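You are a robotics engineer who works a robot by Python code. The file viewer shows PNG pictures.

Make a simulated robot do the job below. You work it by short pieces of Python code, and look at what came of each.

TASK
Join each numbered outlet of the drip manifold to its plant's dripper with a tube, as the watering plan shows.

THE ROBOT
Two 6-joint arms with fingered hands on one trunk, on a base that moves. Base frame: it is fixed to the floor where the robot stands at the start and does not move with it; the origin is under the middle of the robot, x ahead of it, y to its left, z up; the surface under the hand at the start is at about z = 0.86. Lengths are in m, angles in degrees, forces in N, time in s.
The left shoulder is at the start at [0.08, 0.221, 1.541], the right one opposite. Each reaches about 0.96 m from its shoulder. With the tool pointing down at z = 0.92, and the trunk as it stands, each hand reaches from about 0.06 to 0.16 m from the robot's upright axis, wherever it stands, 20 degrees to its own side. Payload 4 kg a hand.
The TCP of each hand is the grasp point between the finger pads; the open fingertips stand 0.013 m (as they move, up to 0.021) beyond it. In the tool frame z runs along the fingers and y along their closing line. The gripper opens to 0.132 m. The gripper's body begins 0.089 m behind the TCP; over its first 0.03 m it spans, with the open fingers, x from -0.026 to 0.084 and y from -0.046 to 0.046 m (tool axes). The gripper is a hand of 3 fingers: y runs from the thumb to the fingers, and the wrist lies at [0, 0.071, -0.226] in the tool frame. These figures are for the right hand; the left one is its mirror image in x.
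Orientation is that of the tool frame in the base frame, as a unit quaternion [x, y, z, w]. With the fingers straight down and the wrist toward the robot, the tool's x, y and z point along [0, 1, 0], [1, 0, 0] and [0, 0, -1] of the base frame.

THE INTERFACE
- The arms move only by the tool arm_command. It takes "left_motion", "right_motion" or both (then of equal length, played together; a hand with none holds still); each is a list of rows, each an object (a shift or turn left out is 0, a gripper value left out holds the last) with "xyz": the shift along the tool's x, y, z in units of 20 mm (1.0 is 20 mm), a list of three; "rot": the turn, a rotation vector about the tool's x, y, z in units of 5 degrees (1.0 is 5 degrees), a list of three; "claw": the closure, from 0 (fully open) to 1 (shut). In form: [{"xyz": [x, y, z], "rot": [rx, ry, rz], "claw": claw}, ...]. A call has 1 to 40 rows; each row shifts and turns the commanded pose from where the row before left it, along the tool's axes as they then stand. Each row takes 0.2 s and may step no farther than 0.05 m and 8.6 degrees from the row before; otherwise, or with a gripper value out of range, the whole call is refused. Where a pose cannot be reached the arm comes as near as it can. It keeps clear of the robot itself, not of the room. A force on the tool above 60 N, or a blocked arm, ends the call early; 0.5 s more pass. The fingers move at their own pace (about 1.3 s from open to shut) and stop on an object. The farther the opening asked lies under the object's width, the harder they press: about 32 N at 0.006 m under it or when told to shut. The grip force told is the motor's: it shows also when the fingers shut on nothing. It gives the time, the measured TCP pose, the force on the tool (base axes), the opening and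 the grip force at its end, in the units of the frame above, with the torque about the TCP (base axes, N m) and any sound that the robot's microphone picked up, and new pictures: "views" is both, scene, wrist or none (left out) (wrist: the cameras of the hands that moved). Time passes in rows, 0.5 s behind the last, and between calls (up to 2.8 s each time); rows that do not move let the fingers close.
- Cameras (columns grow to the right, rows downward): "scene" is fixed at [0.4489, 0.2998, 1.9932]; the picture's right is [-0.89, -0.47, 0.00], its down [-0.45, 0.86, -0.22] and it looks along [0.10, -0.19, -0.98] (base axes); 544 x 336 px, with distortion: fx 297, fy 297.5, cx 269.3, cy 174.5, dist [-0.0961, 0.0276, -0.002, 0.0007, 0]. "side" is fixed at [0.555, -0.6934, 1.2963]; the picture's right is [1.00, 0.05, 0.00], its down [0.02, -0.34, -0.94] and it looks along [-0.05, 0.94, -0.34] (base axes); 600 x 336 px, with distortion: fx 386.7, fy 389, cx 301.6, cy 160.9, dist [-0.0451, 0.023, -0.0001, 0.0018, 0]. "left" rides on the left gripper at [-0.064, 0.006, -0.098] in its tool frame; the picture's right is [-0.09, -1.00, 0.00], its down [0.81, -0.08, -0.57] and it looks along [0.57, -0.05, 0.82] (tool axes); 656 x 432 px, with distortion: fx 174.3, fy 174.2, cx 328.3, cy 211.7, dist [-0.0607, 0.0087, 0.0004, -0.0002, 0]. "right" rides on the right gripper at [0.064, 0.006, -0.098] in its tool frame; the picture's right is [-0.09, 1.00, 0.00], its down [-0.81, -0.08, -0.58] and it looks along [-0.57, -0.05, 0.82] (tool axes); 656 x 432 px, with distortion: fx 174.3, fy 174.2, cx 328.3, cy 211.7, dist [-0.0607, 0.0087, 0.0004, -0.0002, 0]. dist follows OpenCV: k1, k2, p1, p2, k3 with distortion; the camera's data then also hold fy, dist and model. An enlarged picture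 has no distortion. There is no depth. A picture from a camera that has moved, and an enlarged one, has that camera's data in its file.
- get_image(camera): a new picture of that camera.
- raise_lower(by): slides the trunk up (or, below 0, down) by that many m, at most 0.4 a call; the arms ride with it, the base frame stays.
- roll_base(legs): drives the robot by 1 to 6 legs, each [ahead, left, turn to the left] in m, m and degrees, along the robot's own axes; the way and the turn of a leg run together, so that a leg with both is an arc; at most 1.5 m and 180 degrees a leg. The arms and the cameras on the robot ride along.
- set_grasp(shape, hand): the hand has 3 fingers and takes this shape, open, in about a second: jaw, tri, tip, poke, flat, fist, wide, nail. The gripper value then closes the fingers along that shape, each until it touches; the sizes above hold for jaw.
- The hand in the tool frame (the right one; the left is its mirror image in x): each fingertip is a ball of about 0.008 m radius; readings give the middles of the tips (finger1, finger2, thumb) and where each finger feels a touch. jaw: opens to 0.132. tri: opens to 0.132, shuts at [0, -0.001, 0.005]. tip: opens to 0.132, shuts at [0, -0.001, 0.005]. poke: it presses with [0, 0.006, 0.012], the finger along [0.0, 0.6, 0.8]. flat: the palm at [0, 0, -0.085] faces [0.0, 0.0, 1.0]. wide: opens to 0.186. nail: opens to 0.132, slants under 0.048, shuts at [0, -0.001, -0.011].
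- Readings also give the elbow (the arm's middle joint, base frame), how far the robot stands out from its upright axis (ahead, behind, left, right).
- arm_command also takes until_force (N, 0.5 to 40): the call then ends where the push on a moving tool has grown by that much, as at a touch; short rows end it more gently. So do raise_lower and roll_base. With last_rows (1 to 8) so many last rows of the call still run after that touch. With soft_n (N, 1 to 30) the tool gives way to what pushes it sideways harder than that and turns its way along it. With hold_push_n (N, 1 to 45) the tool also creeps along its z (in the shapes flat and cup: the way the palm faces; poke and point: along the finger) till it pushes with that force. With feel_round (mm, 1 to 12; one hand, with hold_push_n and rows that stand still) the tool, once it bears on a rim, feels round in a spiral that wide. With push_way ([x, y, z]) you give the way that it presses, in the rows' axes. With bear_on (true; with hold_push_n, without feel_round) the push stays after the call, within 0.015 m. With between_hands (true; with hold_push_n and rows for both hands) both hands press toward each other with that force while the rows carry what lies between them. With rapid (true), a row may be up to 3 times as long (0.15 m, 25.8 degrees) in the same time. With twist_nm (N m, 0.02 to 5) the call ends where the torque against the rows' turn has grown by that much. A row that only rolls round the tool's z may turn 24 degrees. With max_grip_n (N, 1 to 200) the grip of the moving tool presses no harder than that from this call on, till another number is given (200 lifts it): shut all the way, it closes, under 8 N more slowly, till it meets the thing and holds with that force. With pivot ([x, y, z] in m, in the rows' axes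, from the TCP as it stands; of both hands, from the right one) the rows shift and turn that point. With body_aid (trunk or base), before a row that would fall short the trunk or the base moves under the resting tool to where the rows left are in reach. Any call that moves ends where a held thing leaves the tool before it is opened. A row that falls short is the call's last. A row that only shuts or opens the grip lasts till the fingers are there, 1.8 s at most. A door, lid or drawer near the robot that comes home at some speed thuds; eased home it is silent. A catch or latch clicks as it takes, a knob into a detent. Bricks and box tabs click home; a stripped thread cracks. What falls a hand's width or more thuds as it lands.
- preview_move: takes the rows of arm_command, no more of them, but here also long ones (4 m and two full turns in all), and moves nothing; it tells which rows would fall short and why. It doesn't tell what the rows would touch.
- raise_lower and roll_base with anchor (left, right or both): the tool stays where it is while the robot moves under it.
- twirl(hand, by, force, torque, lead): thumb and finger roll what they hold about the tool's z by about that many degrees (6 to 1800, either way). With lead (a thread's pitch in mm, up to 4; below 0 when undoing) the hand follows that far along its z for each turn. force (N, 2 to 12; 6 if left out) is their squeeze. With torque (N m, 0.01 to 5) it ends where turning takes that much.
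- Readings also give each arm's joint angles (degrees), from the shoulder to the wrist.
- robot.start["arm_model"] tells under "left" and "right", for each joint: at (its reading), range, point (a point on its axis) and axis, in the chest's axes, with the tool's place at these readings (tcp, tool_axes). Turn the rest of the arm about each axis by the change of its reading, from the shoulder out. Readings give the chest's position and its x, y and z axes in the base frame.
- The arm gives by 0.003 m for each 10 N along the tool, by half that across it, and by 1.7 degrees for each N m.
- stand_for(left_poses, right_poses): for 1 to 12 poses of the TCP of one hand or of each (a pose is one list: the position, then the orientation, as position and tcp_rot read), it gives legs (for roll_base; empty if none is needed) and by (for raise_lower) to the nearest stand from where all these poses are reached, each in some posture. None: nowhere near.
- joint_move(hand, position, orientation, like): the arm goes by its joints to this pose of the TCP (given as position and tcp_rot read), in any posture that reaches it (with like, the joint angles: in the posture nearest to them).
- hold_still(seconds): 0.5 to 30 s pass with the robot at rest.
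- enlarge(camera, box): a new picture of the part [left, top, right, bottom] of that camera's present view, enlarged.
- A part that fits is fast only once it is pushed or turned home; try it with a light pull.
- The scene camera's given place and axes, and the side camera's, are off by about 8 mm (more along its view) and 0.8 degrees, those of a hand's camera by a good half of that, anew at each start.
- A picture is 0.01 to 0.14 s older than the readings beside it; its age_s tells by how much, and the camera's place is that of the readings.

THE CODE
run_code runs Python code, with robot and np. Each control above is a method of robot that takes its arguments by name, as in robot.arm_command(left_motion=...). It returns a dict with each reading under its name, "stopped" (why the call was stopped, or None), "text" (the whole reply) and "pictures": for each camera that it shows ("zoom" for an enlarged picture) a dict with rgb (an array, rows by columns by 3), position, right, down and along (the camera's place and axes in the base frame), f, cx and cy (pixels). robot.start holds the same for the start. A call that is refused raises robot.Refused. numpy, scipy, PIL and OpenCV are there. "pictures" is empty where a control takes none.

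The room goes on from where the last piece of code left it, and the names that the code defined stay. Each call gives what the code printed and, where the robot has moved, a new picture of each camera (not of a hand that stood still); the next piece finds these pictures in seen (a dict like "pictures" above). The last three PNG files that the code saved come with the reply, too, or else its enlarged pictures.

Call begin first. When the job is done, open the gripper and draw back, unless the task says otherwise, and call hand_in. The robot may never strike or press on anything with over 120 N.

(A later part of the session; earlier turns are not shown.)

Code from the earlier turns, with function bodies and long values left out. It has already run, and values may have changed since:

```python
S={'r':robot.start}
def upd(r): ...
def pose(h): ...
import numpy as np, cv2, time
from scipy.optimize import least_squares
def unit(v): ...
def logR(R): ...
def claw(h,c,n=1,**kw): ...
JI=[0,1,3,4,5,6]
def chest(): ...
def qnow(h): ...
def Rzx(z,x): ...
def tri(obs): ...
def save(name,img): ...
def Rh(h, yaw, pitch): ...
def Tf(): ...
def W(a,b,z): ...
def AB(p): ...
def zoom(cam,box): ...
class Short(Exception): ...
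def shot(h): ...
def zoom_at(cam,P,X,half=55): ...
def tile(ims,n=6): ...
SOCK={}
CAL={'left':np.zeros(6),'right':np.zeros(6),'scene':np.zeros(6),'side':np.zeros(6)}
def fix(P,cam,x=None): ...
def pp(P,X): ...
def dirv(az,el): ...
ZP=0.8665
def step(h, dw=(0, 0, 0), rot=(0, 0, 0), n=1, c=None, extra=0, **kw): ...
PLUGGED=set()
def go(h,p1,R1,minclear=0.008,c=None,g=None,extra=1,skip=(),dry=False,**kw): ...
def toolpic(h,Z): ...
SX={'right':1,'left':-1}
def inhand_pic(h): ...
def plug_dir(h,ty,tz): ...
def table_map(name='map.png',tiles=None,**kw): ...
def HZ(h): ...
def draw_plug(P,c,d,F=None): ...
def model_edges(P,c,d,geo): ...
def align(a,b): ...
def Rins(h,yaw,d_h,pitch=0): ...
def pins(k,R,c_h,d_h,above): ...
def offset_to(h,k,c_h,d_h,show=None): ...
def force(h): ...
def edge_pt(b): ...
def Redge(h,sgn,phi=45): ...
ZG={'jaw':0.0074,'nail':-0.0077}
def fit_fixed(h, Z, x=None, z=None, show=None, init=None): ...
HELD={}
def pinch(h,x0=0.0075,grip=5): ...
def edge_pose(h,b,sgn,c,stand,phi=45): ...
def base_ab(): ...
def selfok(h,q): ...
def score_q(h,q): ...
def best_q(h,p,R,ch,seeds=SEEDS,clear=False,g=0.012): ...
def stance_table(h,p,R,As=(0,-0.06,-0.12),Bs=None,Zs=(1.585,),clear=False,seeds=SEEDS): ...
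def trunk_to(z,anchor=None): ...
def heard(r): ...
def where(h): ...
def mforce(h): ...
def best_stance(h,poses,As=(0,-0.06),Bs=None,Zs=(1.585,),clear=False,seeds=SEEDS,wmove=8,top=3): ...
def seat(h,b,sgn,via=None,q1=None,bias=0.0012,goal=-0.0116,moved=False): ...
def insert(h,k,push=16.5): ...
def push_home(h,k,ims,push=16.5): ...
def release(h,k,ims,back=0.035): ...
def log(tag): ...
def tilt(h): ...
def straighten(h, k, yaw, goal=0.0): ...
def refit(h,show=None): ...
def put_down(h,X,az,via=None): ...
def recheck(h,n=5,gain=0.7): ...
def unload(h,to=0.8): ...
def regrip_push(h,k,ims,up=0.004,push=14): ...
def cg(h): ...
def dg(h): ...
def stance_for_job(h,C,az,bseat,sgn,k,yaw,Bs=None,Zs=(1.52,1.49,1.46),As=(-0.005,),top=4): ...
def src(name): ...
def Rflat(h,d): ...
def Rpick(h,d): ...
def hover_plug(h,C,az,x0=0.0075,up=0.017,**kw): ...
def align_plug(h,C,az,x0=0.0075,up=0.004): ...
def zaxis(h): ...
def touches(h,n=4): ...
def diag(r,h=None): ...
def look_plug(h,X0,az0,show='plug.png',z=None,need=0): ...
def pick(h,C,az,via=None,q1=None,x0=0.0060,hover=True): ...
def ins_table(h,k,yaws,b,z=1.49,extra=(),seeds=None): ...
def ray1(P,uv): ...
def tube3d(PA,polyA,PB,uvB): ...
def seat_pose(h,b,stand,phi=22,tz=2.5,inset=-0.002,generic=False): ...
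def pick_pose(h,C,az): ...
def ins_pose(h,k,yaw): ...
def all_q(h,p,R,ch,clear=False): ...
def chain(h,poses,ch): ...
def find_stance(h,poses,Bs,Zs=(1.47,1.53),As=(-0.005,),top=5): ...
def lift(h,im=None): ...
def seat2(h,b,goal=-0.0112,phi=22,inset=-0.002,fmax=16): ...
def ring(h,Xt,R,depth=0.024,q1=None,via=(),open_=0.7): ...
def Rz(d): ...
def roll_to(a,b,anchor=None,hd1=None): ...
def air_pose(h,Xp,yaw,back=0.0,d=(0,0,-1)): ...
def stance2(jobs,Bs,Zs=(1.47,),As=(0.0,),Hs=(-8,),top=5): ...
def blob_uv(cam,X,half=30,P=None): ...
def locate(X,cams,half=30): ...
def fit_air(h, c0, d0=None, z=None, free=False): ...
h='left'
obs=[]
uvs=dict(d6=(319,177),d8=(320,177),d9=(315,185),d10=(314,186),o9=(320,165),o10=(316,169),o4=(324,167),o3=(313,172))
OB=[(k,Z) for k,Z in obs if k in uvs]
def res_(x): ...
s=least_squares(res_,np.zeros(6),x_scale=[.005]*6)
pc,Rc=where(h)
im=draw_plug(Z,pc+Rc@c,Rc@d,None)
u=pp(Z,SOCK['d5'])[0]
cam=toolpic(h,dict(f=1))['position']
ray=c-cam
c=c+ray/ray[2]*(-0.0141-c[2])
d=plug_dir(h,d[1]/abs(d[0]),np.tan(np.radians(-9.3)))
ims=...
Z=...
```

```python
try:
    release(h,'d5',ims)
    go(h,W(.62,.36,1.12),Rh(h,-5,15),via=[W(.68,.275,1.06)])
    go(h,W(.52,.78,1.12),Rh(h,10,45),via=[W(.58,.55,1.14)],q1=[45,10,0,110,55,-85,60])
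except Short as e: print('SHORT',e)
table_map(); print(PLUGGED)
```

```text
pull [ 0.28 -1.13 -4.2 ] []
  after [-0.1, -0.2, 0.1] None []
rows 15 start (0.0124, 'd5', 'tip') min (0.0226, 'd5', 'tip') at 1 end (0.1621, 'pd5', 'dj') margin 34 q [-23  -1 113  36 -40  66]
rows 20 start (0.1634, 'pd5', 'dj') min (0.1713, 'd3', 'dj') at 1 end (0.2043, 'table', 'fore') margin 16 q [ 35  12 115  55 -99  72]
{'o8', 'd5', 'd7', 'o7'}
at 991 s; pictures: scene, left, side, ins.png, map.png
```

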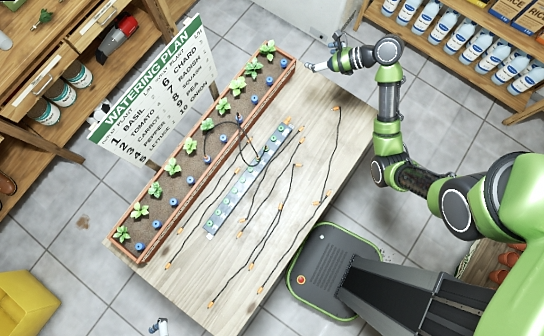

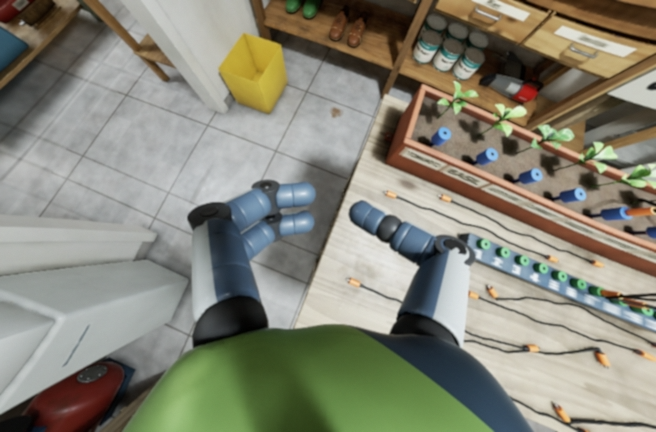

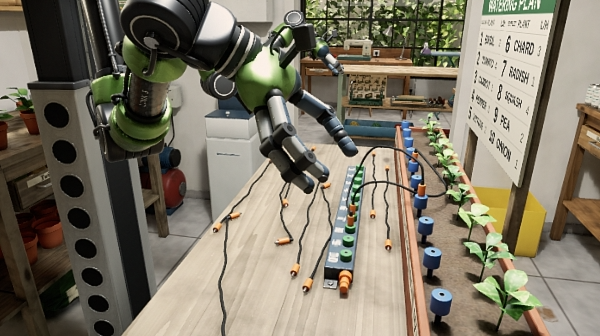

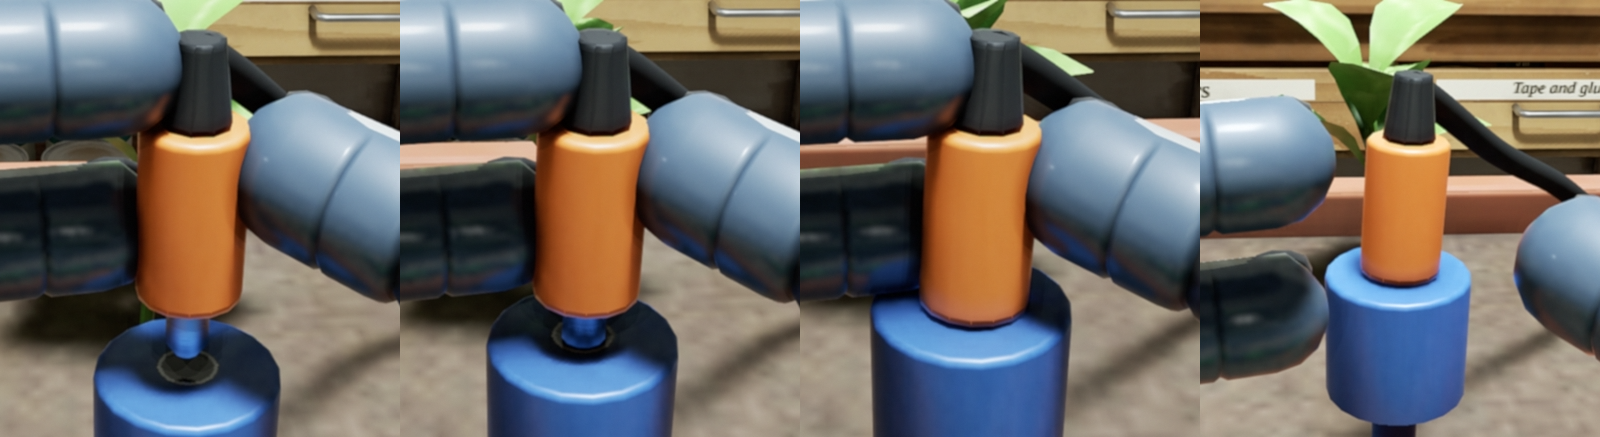

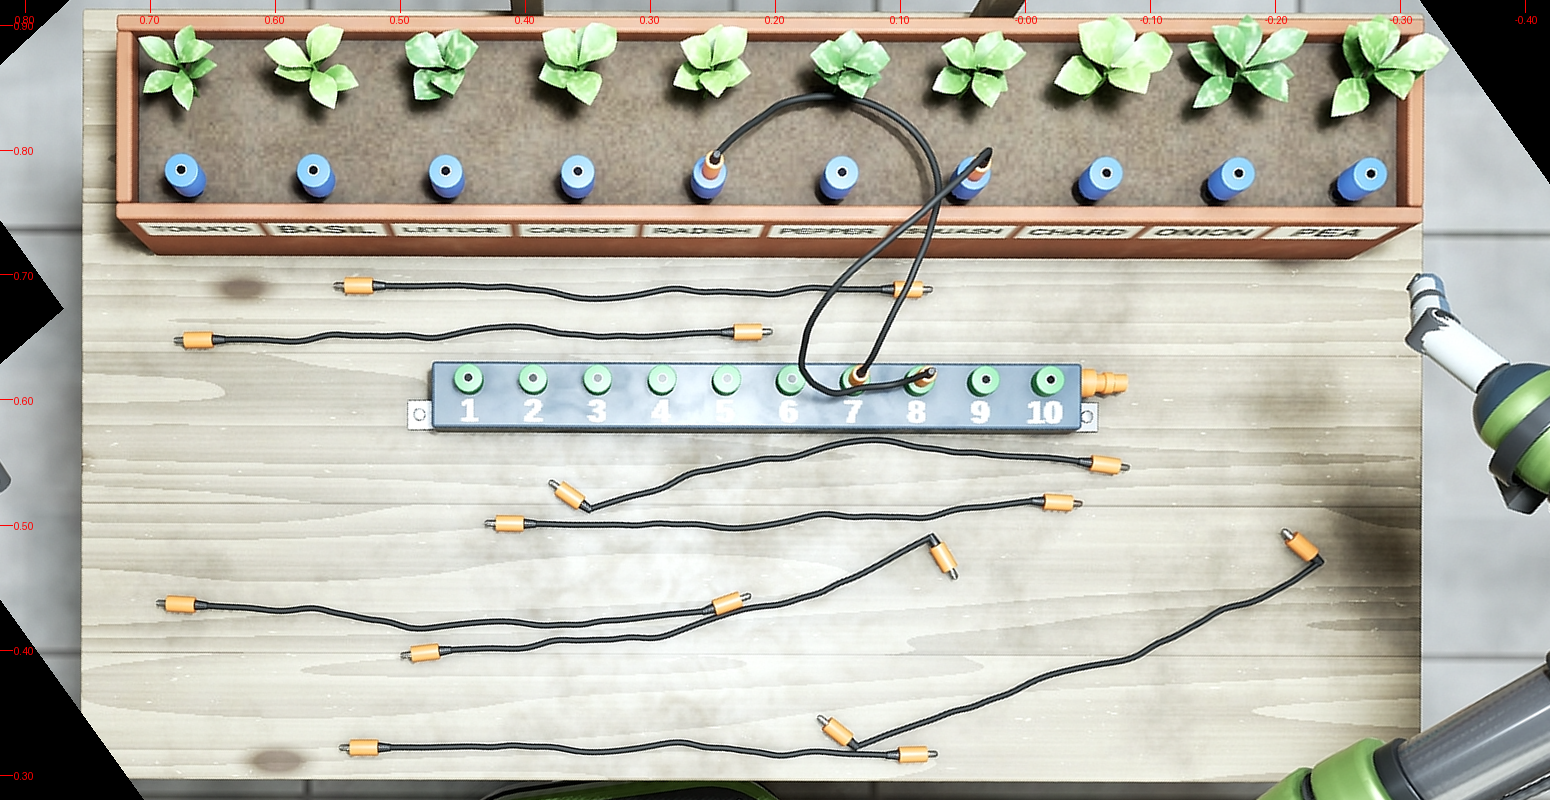

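```python
code='''
def Rring(h,taz,slope=0,lean=0):
    # ring for a tube heading table azimuth taz (deg) on the camera side, falling by slope; lean tips the fingers away from me
    t=np.radians(taz-7.95); x=np.array([np.cos(t)*np.cos(np.radians(slope)),np.sin(t)*np.cos(np.radians(slope)),-np.sin(np.radians(slope))])
    z=np.array([0,0,-1.]); z=unit(z-x*(z@x)); n=np.cross(x,z); n=n*np.sign(n@Tf()[0]); z=z*np.cos(np.radians(lean))+n*np.sin(np.radians(lean))
    return Rzx(z,x*SX[h])
'''
open('lib35.py','a').write(code); exec(code)
C=W(.483,-.221,ZP); az=np.radians(48-8)
Rp=Rpick('right',-dirv(az,0)); Rq=Rring('left',110,30,10)
print(np.round(Rq,2))
jobs=[('right',[(C+[0,0,0.008],Rp),(C+[0,0,0.17],Rp)]),('right',[air_pose('right',W(.58,.045,1.0),-3),ins_pose('right','o9',-3)]),('left',[(W(.44,-.12,.90),Rq),(W(.58,.02,1.25),Rring('left',80,0,25))])]
out=stance2(jobs,np.arange(-0.2,0.1,0.03),Zs=(1.46,1.50,1.54),As=(0.0,),Hs=(0,),top=6)
if not out:
    for j in jobs: stance2([j],np.arange(-0.2,0.1,0.03),Zs=(1.46,1.50,1.54),Hs=(0,),top=3); print()
```

```text
[[ 0.18 -0.94  0.27]
 [-0.85 -0.29 -0.45]
 [ 0.5  -0.15 -0.85]]

  v 20 s 20 | a 0.000 b -0.08 z 1.50 hd 0 [[[-35, 0, 75, -10, 14, 100], [-32, 11, 49, -12, 26, 98]]]
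  v 19 s 20 | a 0.000 b -0.08 z 1.46 hd 0 [[[-35, -2, 84, -19, 7, 109], [-31, 6, 63, -19, 17, 105]]]
  v 18 s 18 | a 0.000 b -0.05 z 1.50 hd 0 [[[-31, -3, 79, -24, 15, 113], [-28, 7, 54, -21, 26, 106]]]

  v -5 s 1 | a 0.000 b -0.20 z 1.54 hd 0 [[[-27, -15, 97, 153, 29, 71], [-5, 14, 125, 12, -76, 171]]]
at 991 s; pictures: none, as the robot has not moved
```

```python
for taz in (110,85):
    Rq=Rring('left',taz,30,10)
    print(taz); out=stance2([('right',[(C+[0,0,0.008],Rp),(C+[0,0,0.17],Rp)]),('left',[(W(.44,-.12,.90),Rq),(W(.50,-.10,1.15),Rring('left',75,0,20))])],np.arange(-0.35,-0.1,0.04),Zs=(1.50,1.54,1.585),As=(0.0,-0.06),Hs=(0,),top=4)
```

```text
110
85
  v 9 s 10 | a 0.000 b -0.35 z 1.58 hd 0 [[[-26, 32, 31, 40, -78, 62], [-26, 22, 76, 40, -105, 84]], [[13, -6, 81, 58, -48, 137], [3, -5, 123, 25, -63, 155]]]
  v 5 s 6 | a 0.000 b -0.31 z 1.58 hd 0 [[[-22, 25, 42, 38, -84, 63], [-22, 18, 81, 40, -109, 83]], [[6, -8, 82, 56, -42, 142], [-5, -6, 124, 18, -61, 161]]]
  v 4 s 5 | a 0.000 b -0.35 z 1.54 hd 0 [[[-26, 26, 50, 39, -88, 71], [-26, 23, 82, 42, -110, 89]], [[13, -8, 91, 53, -52, 146], [3, -2, 128, 23, -71, 158]]]
  v 2 s 3 | a 0.000 b -0.27 z 1.58 hd 0 [[[-18, 21, 50, 37, -88, 61], [-18, 15, 85, 40, -112, 80]], [[-1, -9, 83, 53, -36, 149], [-12, -6, 124, 11, -59, 169]]]
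at 991 s; pictures: none, as the robot has not moved
```

```python
try:
    trunk_to(1.585)
    claw('right',0.8,n=2,max_grip_n=5); claw('left',0.7,n=2,max_grip_n=5)
    go('right',W(.50,.0,1.22),Rh('right',-10,60))
    go('left',W(.48,.58,1.22),Rh('left',15,60))
    roll_to(0.0,-0.33)
    print(np.round(AB(pose('right')[0]),3),np.round(AB(pose('left')[0]),3),S['r']['stands out'])
except Short as e: print('SHORT',e)
```

```text
rows 10 start (0.2827, 'plants', 'tip') min (0.2855, 'plants', 'tip') at 1 end (0.2976, 'table', 'elbow') margin 1 q [  36    0  133   55 -114   85]
rows 9 start (0.3164, 'table', 'elbow') min (0.3151, 'table', 'elbow') at 2 end (0.3215, 'table', 'fore') margin 13 q [  7   0 134  36 -96 103]
base [-0.004 -0.322] -0.5 None
[ 0.499 -0.613  1.218] [ 0.481 -0.031  1.22 ] [0.536, 0.29, 0.316, 0.467]
at 1006 s; pictures: scene, right, left, side
```

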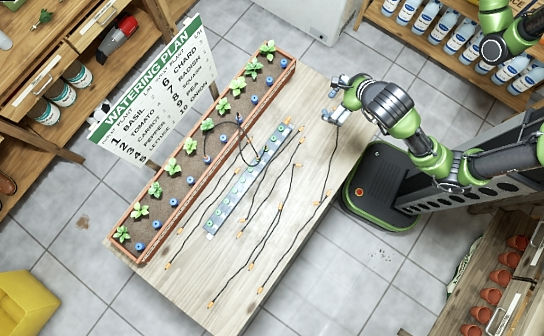

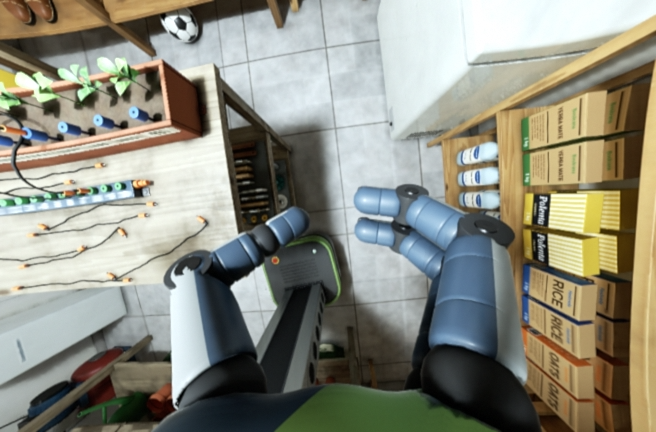

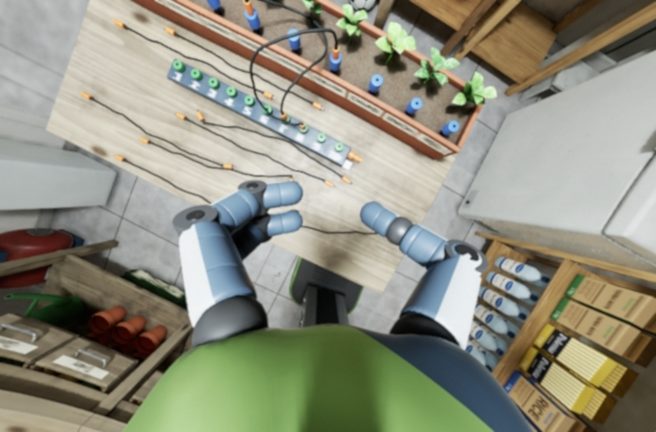

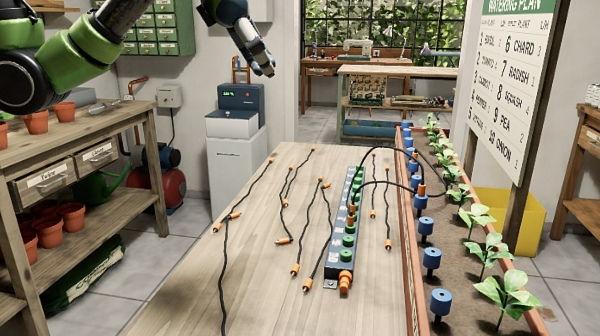

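```python
code='''
def pick0_pose(h,C,az,flip,up=0.0,x0=0.0):
    d=dirv(az,0); R=Rpick(h,-d if flip else d); return np.r_[(C-d*x0)[:2],ZP+ZG['nail']+up],R
def pick0_hover(h,C,az,flip,via=(),q1=None):
    go(h,*pick0_pose(h,C,az,flip,0.02),via=list(via)+[np.r_[C[:2],0.93]],q1=q1,minclear=0.004)
    C,az,q,_=look_plug(h,C,az); print('  plug',np.round(AB(C),4),'az %.1f'%np.degrees(az),'q',q); return C,az,q
def pick0(h,C,az,flip,x0=0.0005):
    for k in range(2):
        C1,az1,q,(pc,Rc)=look_plug(h,C,az)
        if q>=40 and abs((az1-az+np.pi)%(2*np.pi)-np.pi)<0.5: C,az=C1,az1
        elif k==0: raise Short('plug not seen well')
        p,R=pick0_pose(h,C,az,flip,0.004,x0); e=p-pc; w=np.degrees(logR(R@Rc.T)); print('  plug',np.round(AB(C),4),'az %.1f'%np.degrees(az),'q',q,'corr',np.round(e*1000,1),np.round(w,1))
        if k==0 and np.linalg.norm(e[:2])>0.004: step(h,np.r_[e[:2],0],w); step(h,[0,0,e[2]],extra=1)
        else: step(h,e if k==0 else np.r_[e[:2],0],w,extra=1)
    r=step(h,[0,0,-0.009],n=9,until_force=2.5)
    r=upd(robot.arm_command(**{h+'_motion':[{'claw':1.0}]*9},max_grip_n=5,hold_push_n=3))
    if r[h+'_finger_force']<3.5: r=upd(robot.arm_command(**{h+'_motion':[{'claw':1.0}]*5},max_grip_n=5))
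    upd(robot.arm_command(**{h+'_motion':[{'claw':1.0}]*3},max_grip_n=10)); step(h,[0,0,0.006],n=3); t=touches(h,3); print('  touches',None if t is None else t.tolist(),'gap',S['r'][h+'_finger_gap'])
    save('pinch.png',inhand_pic(h)['rgb'])
    if t is None or t[:,2].mean()>-8: raise Short('weak pinch')
    return C,az
'''
open('lib35.py','a').write(code); exec(code)
h='right'
try:
    C,az,q=pick0_hover(h,C,az,True,via=[W(.48,-.35,1.12)],q1=[-24,28,0,37,39,-81,62])
    if q>=40: C,az=pick0(h,C,az,True)
except Short as e: print('SHORT',e)
```

```text
rows 30 start (0.3556, 'table', 'elbow') min (0.0198, 'table', 'tip') at 30 end (0.0198, 'table', 'tip') margin 2 q [-24  25  44  38 -84  64]
  plug [ 0.4826 -0.2225  0.8665] az 41.0 q 45
  plug [ 0.4825 -0.2225  0.8665] az 40.9 q 51 corr [ -1.1   0.3 -18.9] [-0.3 -0.1  1. ]
  plug [ 0.4818 -0.2246  0.8665] az 41.3 q 47 corr [-0.7 -0.5  2.2] [0.2 0.  0.3]
  touches [[11.0, 5.9, -8.5], [-8.1, 7.3, -8.4], [1.1, -5.2, -9.9]] gap 0.0072
at 1022 s; pictures: scene, right, side, plug.png, pinch.png
```

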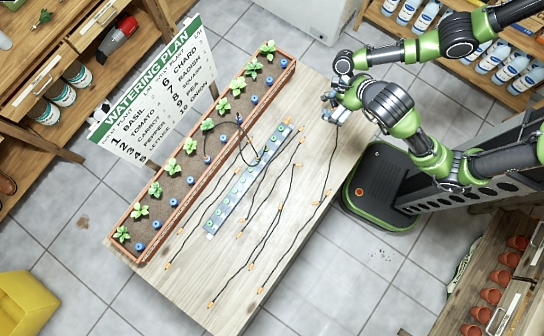

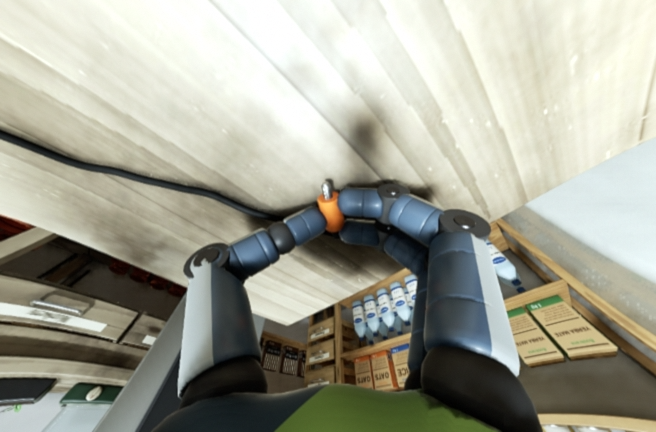

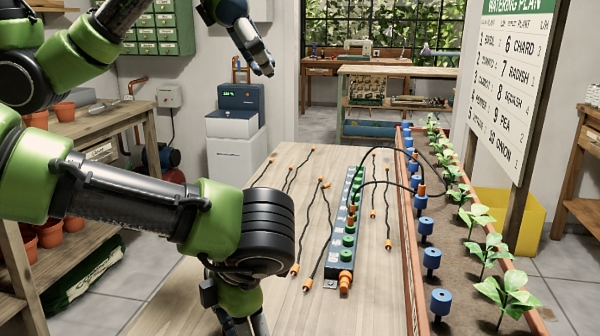

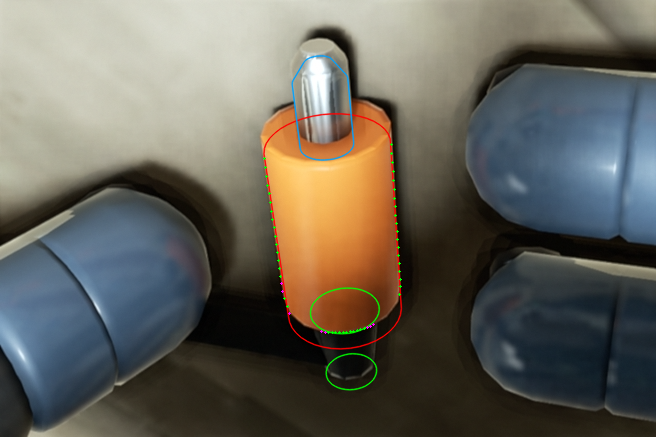

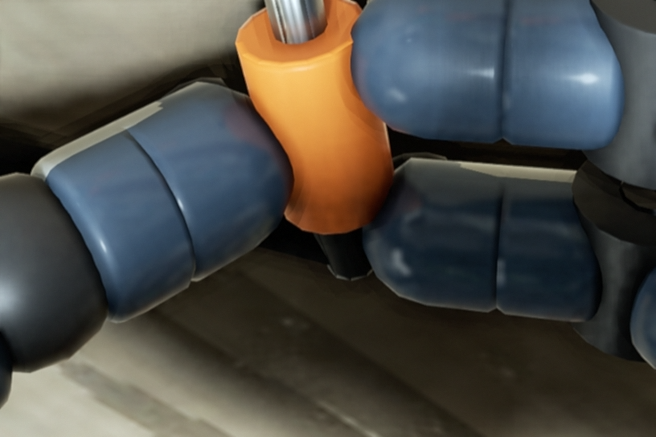

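```python
try:
    step(h,W(0,0.01,0)+[0,0,0.03],n=5); step(h,W(0,0.01,0)+[0,0,0.12],n=12,extra=2); diag(S['r'])
    Rq=Rring('left',85,30,10); Xt=W(.44,-.115,.915)
    go('left',Xt-Rq[:,2]*0.09+W(-0.0,0.02,0),Rq,q1=[10,-6,0,95,50,-50,140])
    Pl=fix(shot('left'),'left'); Zc=fix(zoom('scene',[290,80,380,170]),'scene'); Zs=fix(zoom('side',[160,180,360,336]),'side')
    save('a.png',Zs['rgb']); save('b.png',Zc['rgb'])
except Short as e: print('SHORT',e)
```

```text
F [-0.3  0.3  0.2] grip 10.4 gap 0.007 tips [[11.6, 11.0, -10.9], [-12.2, 10.8, -10.2], [-0.3, -12.0, -11.2]] [[10.9, 5.8, -8.3], [-7.8, 6.2, -6.9], [1.0, -6.1, -9.9]]
rows 16 start (0.3204, 'table', 'fore') min (0.1172, 'table', 'dj') at 16 end (0.1172, 'table', 'dj') margin 15 q [ 21  -9 100  51 -63 148]
at 1031 s; pictures: scene, right, left, side, a.png, b.png
```

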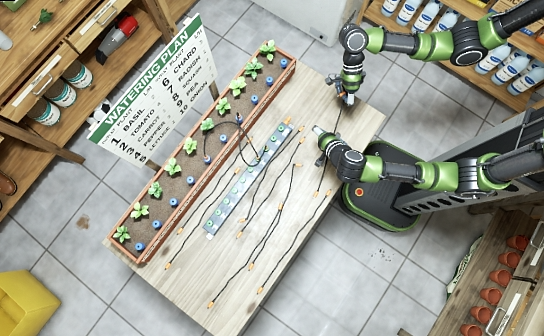

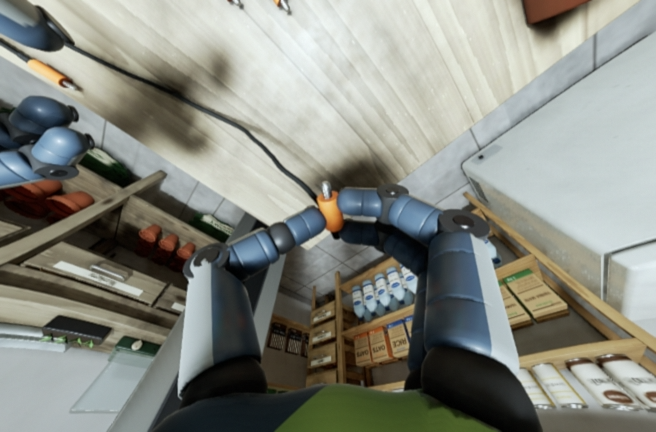

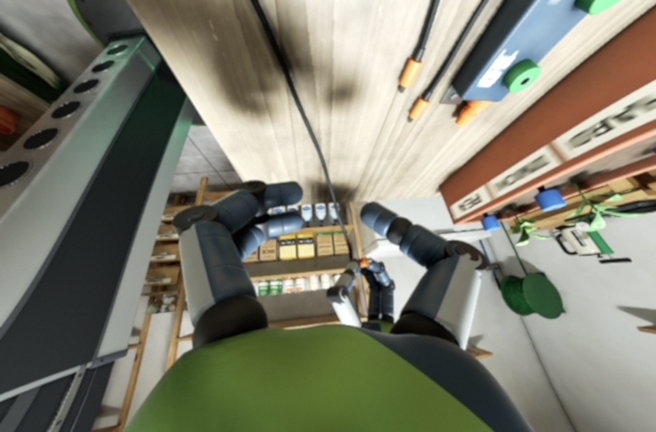

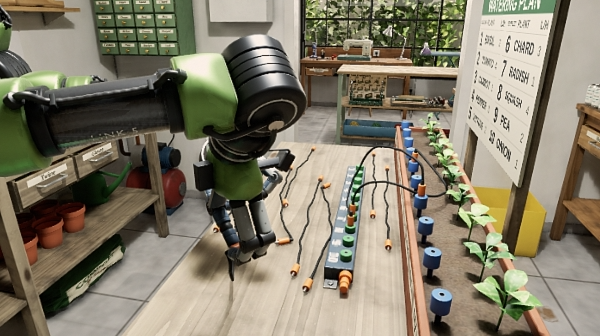

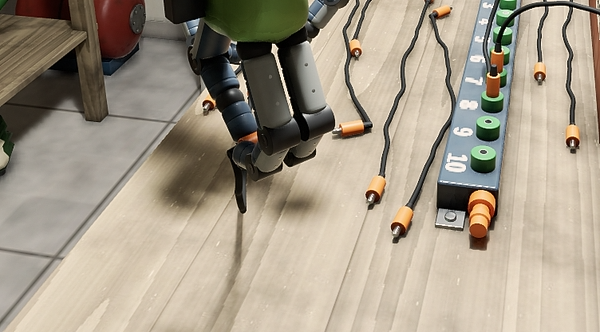

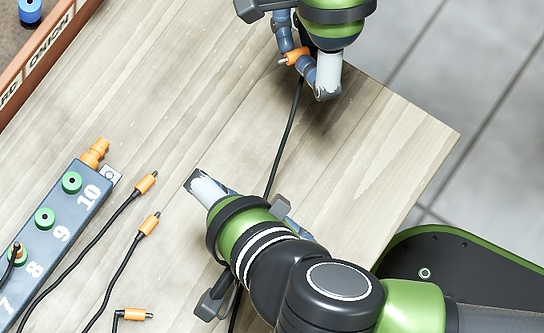

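```python
Pr=fix(shot('right'),'right')
polyR=[(315,197),(297,180),(280,167),(262,146),(245,130),(210,113),(180,96),(120,70),(75,48)]
for uv in [(349,245),(341,222),(334,198),(328,178),(322,160),(306,122),(290,85),(272,42)]:
    X,e=tube3d(Pr,polyR,Pl,uv); print(uv,np.round(AB(X),4),round(e,1), np.round(pp(Zc,X)[0]))
print(np.round(AB(pose('right')[0]),3))
```

```text
(349, 245) [ 0.4668 -0.198   0.994 ] 2.8 [301.  78.]
(341, 222) [ 0.4558 -0.1771  0.9631] 0.0 [292. 113.]
(334, 198) [ 0.446  -0.1513  0.9359] 0.0 [280. 148.]
(328, 178) [ 0.4387 -0.1334  0.9142] 0.1 [272. 173.]
(322, 160) [ 0.4316 -0.1175  0.8964] 0.1 [266. 194.]
(306, 122) [ 0.4135 -0.0659  0.8875] 0.0 [253. 244.]
(290, 85) [ 0.4011 -0.0301  0.8829] 0.0 [243. 278.]
(272, 42) [0.3935 0.0068 0.8979] 0.0 [233. 305.]
[ 0.48  -0.204  1.012]
at 1031 s; pictures: none, as the robot has not moved
```

```python
try:
    Rq=Rring('left',92,35,8); Xt=W(.440,-.137,.918)
    ring('left',Xt,Rq,depth=0.026); save('a.png',shot('left')['rgb'])
    go('left',W(.445,-.085,1.02),Rring('left',88,20,10),step=0.012,extra=2)
except Short as e: print('SHORT',e)
diag(S['r'],'right')
```

```text
rows 4 start (0.1173, 'table', 'dj') min (0.0716, 'table', 'dj') at 4 end (0.0716, 'table', 'dj') margin 17 q [ 10 -11  93  52 -47 155]
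rows 6 start (0.0729, 'table', 'dj') min (0.0229, 'table', 'dj') at 6 end (0.0229, 'table', 'dj') margin 18 q [  4  -9  82  57 -36 151]
rows 12 start (0.0255, 'table', 'dj') min (0.0357, 'table', 'dj') at 1 end (0.1508, 'table', 'dj') margin 9 q [  8 -12 110  33 -55 163]
   F [-0.   0.5 -0. ] grip 9.6 gap 0.0068 tips [[12.1, 11.9, -10.7], [-11.2, 12.1, -11.1], [-0.6, -11.4, -13.1]] [[12.0, 6.3, -9.3], [-9.4, 5.5, -7.7], [0.8, -4.9, -9.2]]
at 1039 s; pictures: scene, left, side, a.png
```

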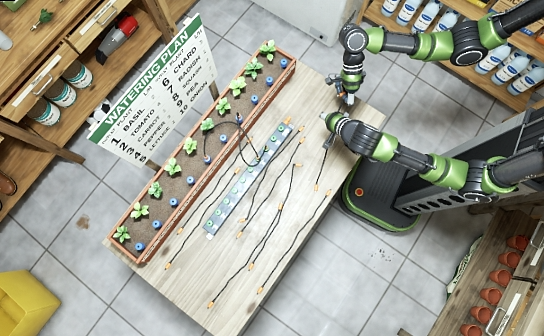

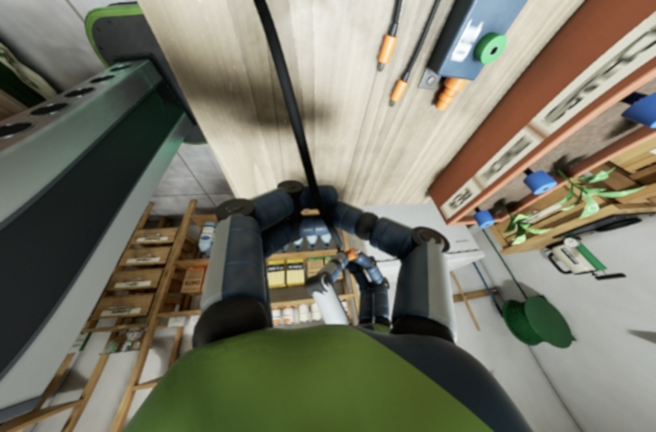

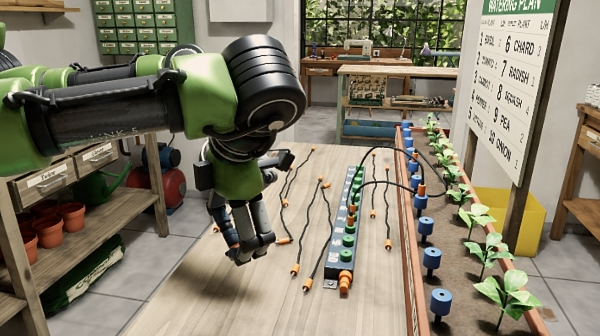

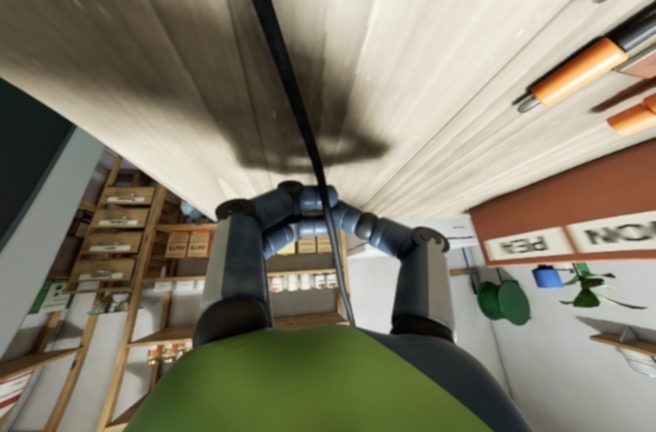

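```python
try:
    step('left',W(0,0.02,0)+[0,0,0.01],n=3)
    claw('right',0.75,n=3,max_grip_n=5); step('right',extra=2)
    go('right',W(.48,-.42,1.10),Rh('right',-5,50),via=[W(.485,-.24,1.05)])
    go('left',W(.54,-.05,1.24),Rring('left',75,0,25),via=[W(.46,-.05,1.12)],step=0.015,astep=4,extra=5)
except Short as e: print('SHORT',e)
```

```text
rows 12 start (0.1534, 'table', 'tip') min (0.1673, 'table', 'tip') at 1 end (0.247, 'table', 'tip') margin 11 q [  0 -22 127  40 -68  77]
rows 20 start (0.1607, 'table', 'dj') min (0.1719, 'table', 'dj') at 1 end (0.3005, 'plants', 'dj') margin 11 q [  6   5 127  27 -72 158]
at 1052 s; pictures: scene, right, left, side
```

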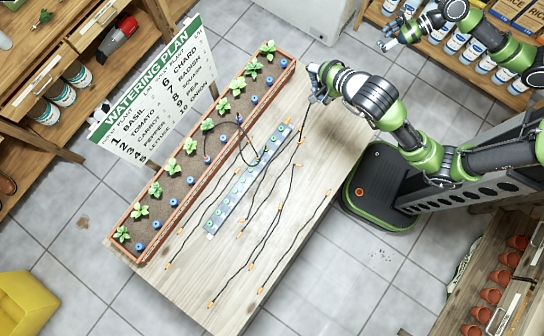

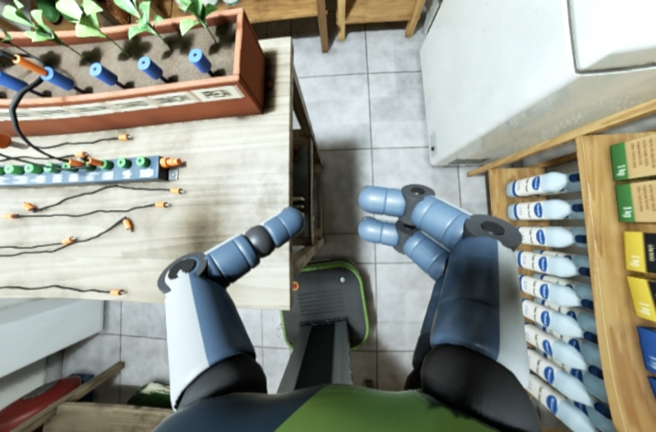

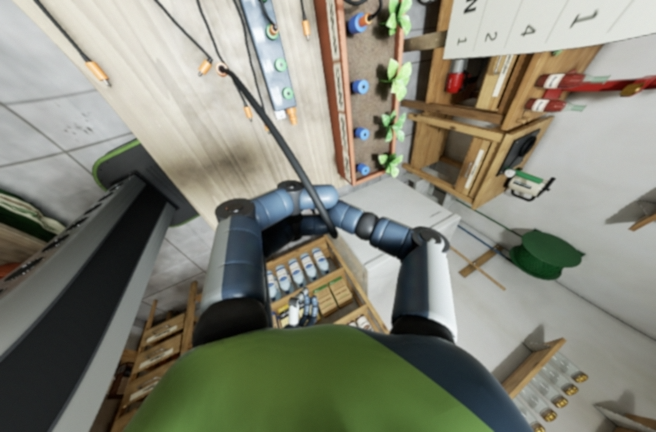

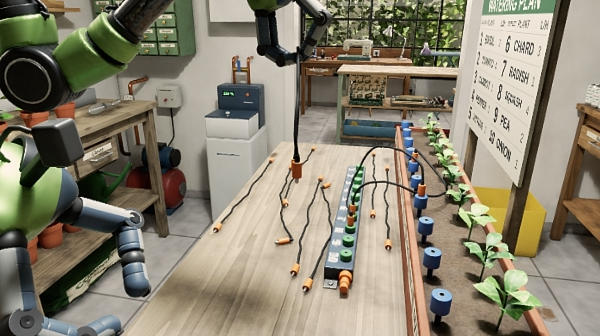

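```python
ch=(W(0,-.08,1.50),Rz(0))
for taz in (75,55):
  for lean in (15,30,45):
    print(taz,lean,[[(round(s),np.round(q[JI]).astype(int).tolist()) for s,q in all_q('left',p,Rring('left',taz,0,lean),ch)] for p in (W(.60,-.02,1.26),W(.62,-.02,1.14))])
```

```text
75 15 [[], []]
75 30 [[], []]
75 45 [[], []]
55 15 [[(5, [-20, 32, 112, 19, -91, 167]), (3, [-20, 32, 112, -161, 91, -13])], [(12, [-19, 23, 102, 20, -74, 160]), (4, [-19, 23, 102, -160, 74, -20])]]
55 30 [[(8, [-17, 23, 120, 25, -76, 164]), (9, [-17, 23, 120, -155, 76, -16])], [(18, [-17, 14, 108, 29, -58, 154]), (13, [-17, 14, 108, -151, 58, -26])]]
55 45 [[(14, [-15, 14, 123, 34, -57, 158]), (17, [-15, 14, 123, -146, 57, -22])], [(30, [-15, 7, 109, 45, -41, 140]), (29, [-15, 7, 109, -135, 41, -40])]]
at 1052 s; pictures: none, as the robot has not moved
```

```python
try:
    go('left',W(.575,-.04,1.265),Rring('left',55,0,38),step=0.015,astep=4)
    go('right',W(.50,-.53,1.09),Rh('right',-10,45))
    roll_to(0.0,-0.08,anchor='left',hd1=0); trunk_to(1.50,anchor='left'); upd(robot.hold_still(seconds=2))
except Short as e: print('SHORT',e)
print(np.round(AB(pose('right')[0]),3),np.round(AB(pose('left')[0]),3),np.round(qnow('left')[JI]))
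```

```text
rows 7 start (0.3016, 'plants', 'dj') min (0.2898, 'pd7', 'dj') at 7 end (0.2898, 'pd7', 'dj') margin 18 q [ 16  11 116  61 -74 135]
rows 5 start (0.2456, 'table', 'tip') min (0.2505, 'table', 'dj') at 1 end (0.2773, 'table', 'dj') margin 21 q [ 23 -21 122  51 -75  57]
base [-0.002 -0.076] -0.2 None
[ 0.502 -0.284  1.006] [ 0.575 -0.041  1.264] [-20.  16. 127.  24. -68. 165.]
at 1066 s; pictures: scene, right, left, side
```

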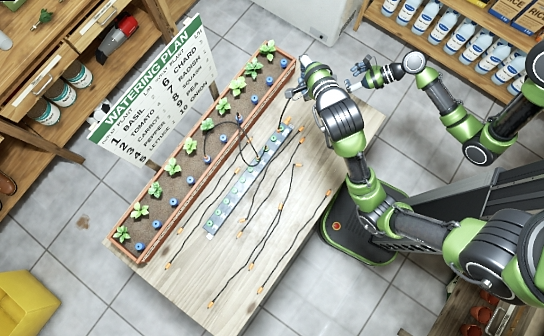

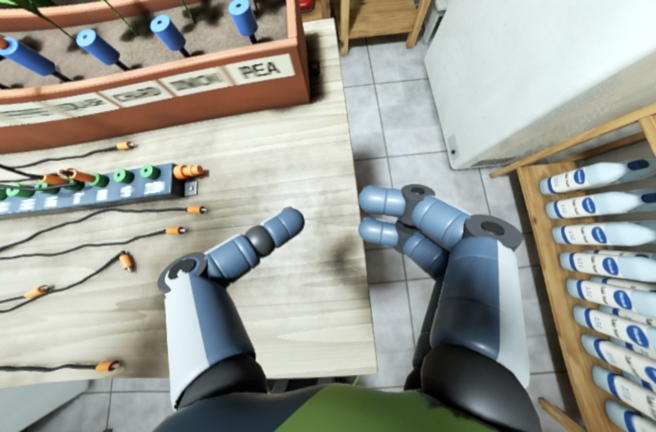

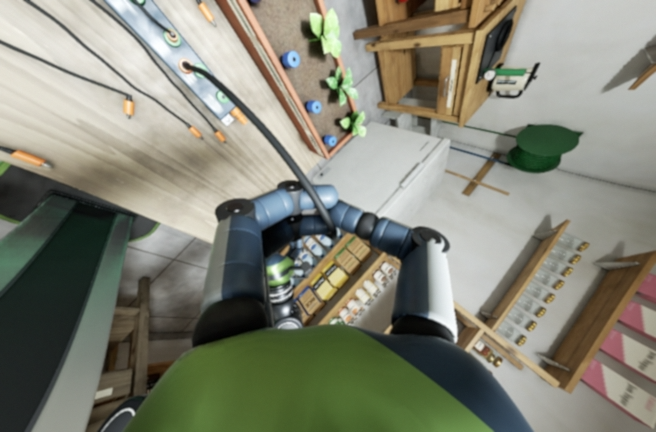

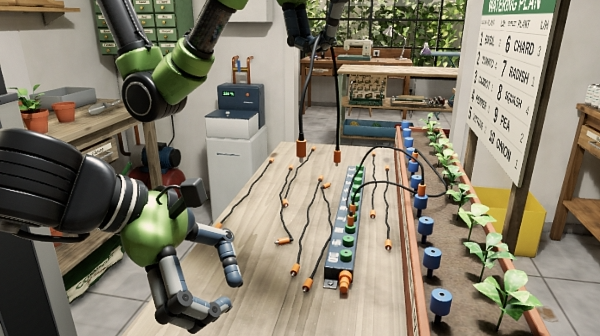

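```python
Ps=fix(shot('side'),'side'); Pl=fix(shot('left'),'left'); Pc=fix(shot('scene'),'scene')
X1=np.array(tri([(Ps,(337,157)),(Pl,(184,67))])); print(np.round(AB(X1),3),pp(Pc,X1))
o=np.array(Ps['position']); dd=ray1(Ps,(301,149))
for b in (-0.16,-0.12,-0.08): Xs=o+dd*(b-AB(o)[1])/AB(dd)[1]; print(np.round(AB(Xs),3),np.round(pp(Pc,Xs)))
X1=locate(X1,['side','scene','left'],half=16)
```

```text
[0.579 0.058 1.061] [[278.5026 130.672 ]]
[ 0.554 -0.16   1.146] [[326.  72.]]
[ 0.546 -0.12   1.133] [[320.  85.]]
[ 0.539 -0.08   1.119] [[314.  98.]]
  located [0.5789 0.0591 1.0618] miss mm [0.5 0.7 0.3]
at 1066 s; pictures: loc.png
```

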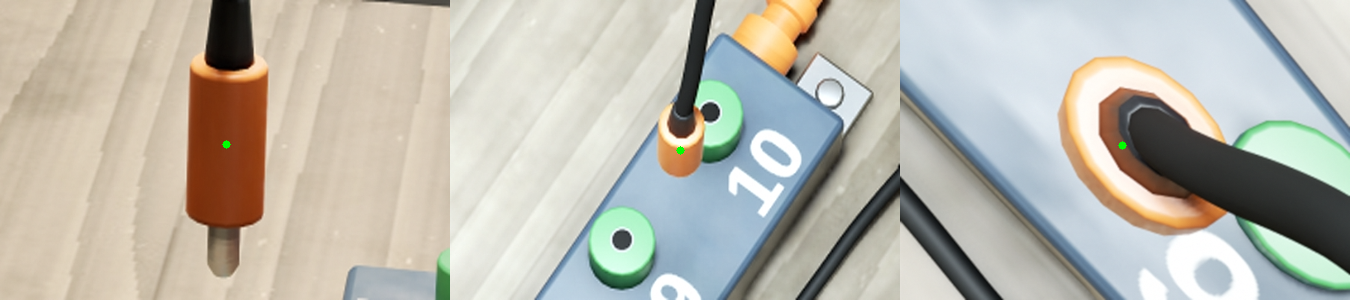

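```python
code='''
CA=np.array([-0.0058,0,-0.0110])
def air_pinch(h,Xp,cams=('side','scene'),zt=None,close=True):
    tgt=CA*[SX[h],1,1]
    if zt is not None: tgt[2]=zt
    Xp=locate(Xp,list(cams)+[h],half=18) if cams else Xp
    pc,Rc=where(h); c0=Rc.T@(Xp-pc); c1,d1,im0=fit_air(h,c0); cf1,df1,_=fit_air(h,c1,d1,free=True)
    p0,R0=where(h); step(h,Rc@(c1-tgt),n=5,extra=3); p1,R1=where(h); mv=R1.T@(p1-p0)
    c2,d2,im1=fit_air(h,tgt,d1); cf2,df2,_=fit_air(h,c2,d2,free=True)
    dzs=np.array([cf1[2]-c1[2],cf2[2]-c2[2]]); dz=np.clip(0.3*dzs[0]+0.4*dzs[1],-0.003,0.003); print('  size says dz',np.round(dzs*1000,1))
    cam=toolpic(h,dict(f=1))['position']; ray=c2-cam; c=c2+ray/ray[2]*dz
    step(h,R1@(c-tgt),extra=1); claw(h,0.84,n=2); c,d,im1=fit_air(h,tgt,d2); save('air.png',tile([im0,im1],2))
    e=c-tgt
    if abs(e[0])>0.0006 or abs(e[1])>0.0008: step(h,R1@e,extra=1)
    return air_close(h,im1) if close else None
def air_close(h,im1=None):
    r=upd(robot.arm_command(**{h+'_motion':[{'claw':1.0}]*8},max_grip_n=5))
    r=upd(robot.arm_command(**{h+'_motion':[{'claw':1.0}]*3},max_grip_n=12)); t=touches(h,6)
    if t is None: diag(S['r'],h); raise Short('air pinch missed')
    z=(-7.7+2*(t[:,2].mean()+9.5))/1000; print('  touches',t.tolist(),'axis z %.1f'%(z*1000),'gap',r[h+'_finger_gap'])
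    c,d,im2=fit_air(h,np.array([-0.006*SX[h],0.0005,z])); c,d,im2=fit_air(h,np.r_[c[:2],z+d[2]/abs(d[0])*abs(c[0])],d); HELD[h]=(c,d)
    save('air.png',tile([im1 if im1 is not None else im2,im2],2)); return c,d
'''
open('lib35.py','a').write(code); exec(code)
h='right'
try:
    claw(h,0.7,n=2,max_grip_n=5)
    p,R=air_pose(h,X1,5,back=0.05); print([(round(s),np.round(q[JI]).astype(int).tolist()) for s,q in all_q(h,p,R,chest())])
    go(h,p,R,via=[W(.50,-.10,1.0),W(.51,.02,1.02)],q1=[-30,-5,0,90,110,-15,-20])
    c,d=air_pinch(h,X1)
except Short as e: print('SHORT',e)
```

```text
[(10, [-35, -9, 96, 107, -11, -17]), (9, [-35, -9, 96, -73, 11, 163])]
rows 16 start (0.1368, 'table', 'tip') min (0.1091, 'table', 'wrist') at 11 end (0.139, 'table', 'wrist') margin 25 q [-36 -10  96 110 -10 -20]
SHORT right hand would fall short: row 2, 3, 4, 5, 6, 7, 8, 9, 10, 11, 12, 13 (row 2: the arm would meet the robot's body; short by 0.017 m and 4.0 degrees; another posture of the arm reaches the last pose; with body_aid the robot looks for a place from which the rows are in reach)
right fingertips at the last pose, as now bent (base frame): [[0.535, -0.054, 1.078], [0.535, -0.055, 1.054], [0.529, 0.002, 1.066]]
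at 1068 s; pictures: scene, right, side
```

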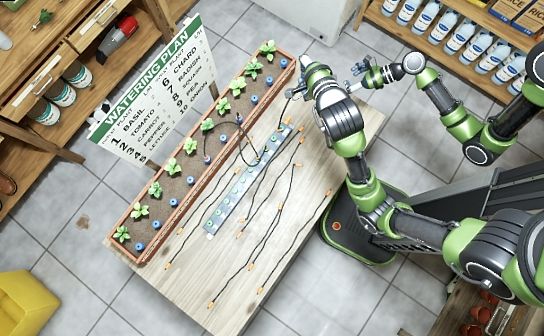

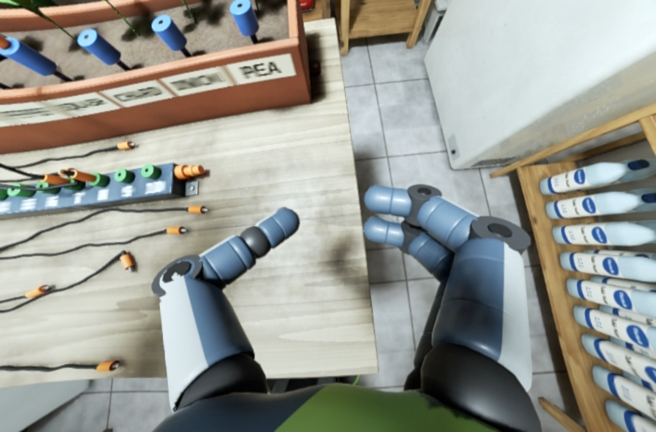

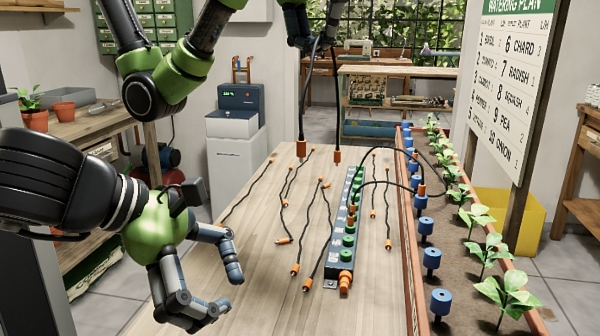

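```python
try:
    step('left',W(.05,-.012,0),n=5,extra=6)
    go(h,W(.62,-.26,1.0),Rh(h,-8,5),q1=[5,-5,0,95,85,-60,10])
    X1=locate(X1+W(.05,-.012,0),['side','scene','left'],half=16)
    p,R=air_pose(h,X1,5,back=0.05)
    go(h,p,R,via=[W(.605,-.10,1.0),W(.59,-.02,1.01)],q1=[-30,-5,0,90,110,-15,-20])
    c,d=air_pinch(h,X1)
except Short as e: print('SHORT',e)
```

```text
rows 8 start (0.1368, 'table', 'tip') min (0.0903, 'table', 'wrist') at 8 end (0.0903, 'table', 'wrist') margin 27 q [ 17 -11  90  95 -49  -9]
  located [0.6281 0.0487 1.0613] miss mm [0.5 0.5 0.1]
rows 15 start (0.0883, 'table', 'wrist') min (0.0876, 'table', 'wrist') at 3 end (0.1208, 'po8', 'tip') margin 54 q [-29  -5  92 101 -16 -11]
  located [0.6285 0.0486 1.0627] miss mm [1.2 1.4 1.9]
  air: c [-4.4  5.  40. ] tilt y,z [-0.5  1.2] [29, 38, 21] rms 0.43
  air: c [-4.8  5.  40.5] tilt y,z [-0.6  0.6] [29, 40, 21] rms 0.36
  air: c [ -5.8  -2.1 -11. ] tilt y,z [-0.1  1.6] [28, 40, 20] rms 0.52
  air: c [ -5.6  -2.1 -11.2] tilt y,z [-0.1  1.8] [27, 39, 21] rms 0.50
  size says dz [ 0.5 -0.2]
  air: c [ -5.5   0.2 -11. ] tilt y,z [0.  1.4] [27, 39, 20] rms 0.52
  touches [[11.1, 4.7, -11.2], [-10.6, 5.8, -10.7], [-0.8, -6.1, -12.5]] axis z -11.6 gap 0.0062
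  air: c [ -5.3   0.1 -11.6] tilt y,z [-4.6  2.9] [22, 10, 21] rms 0.58
  air: c [ -5.6   0.1 -11.4] tilt y,z [-4.5  2.7] [25, 11, 21] rms 0.62
at 1086 s; pictures: scene, right, left, side, loc.png, air.png
```

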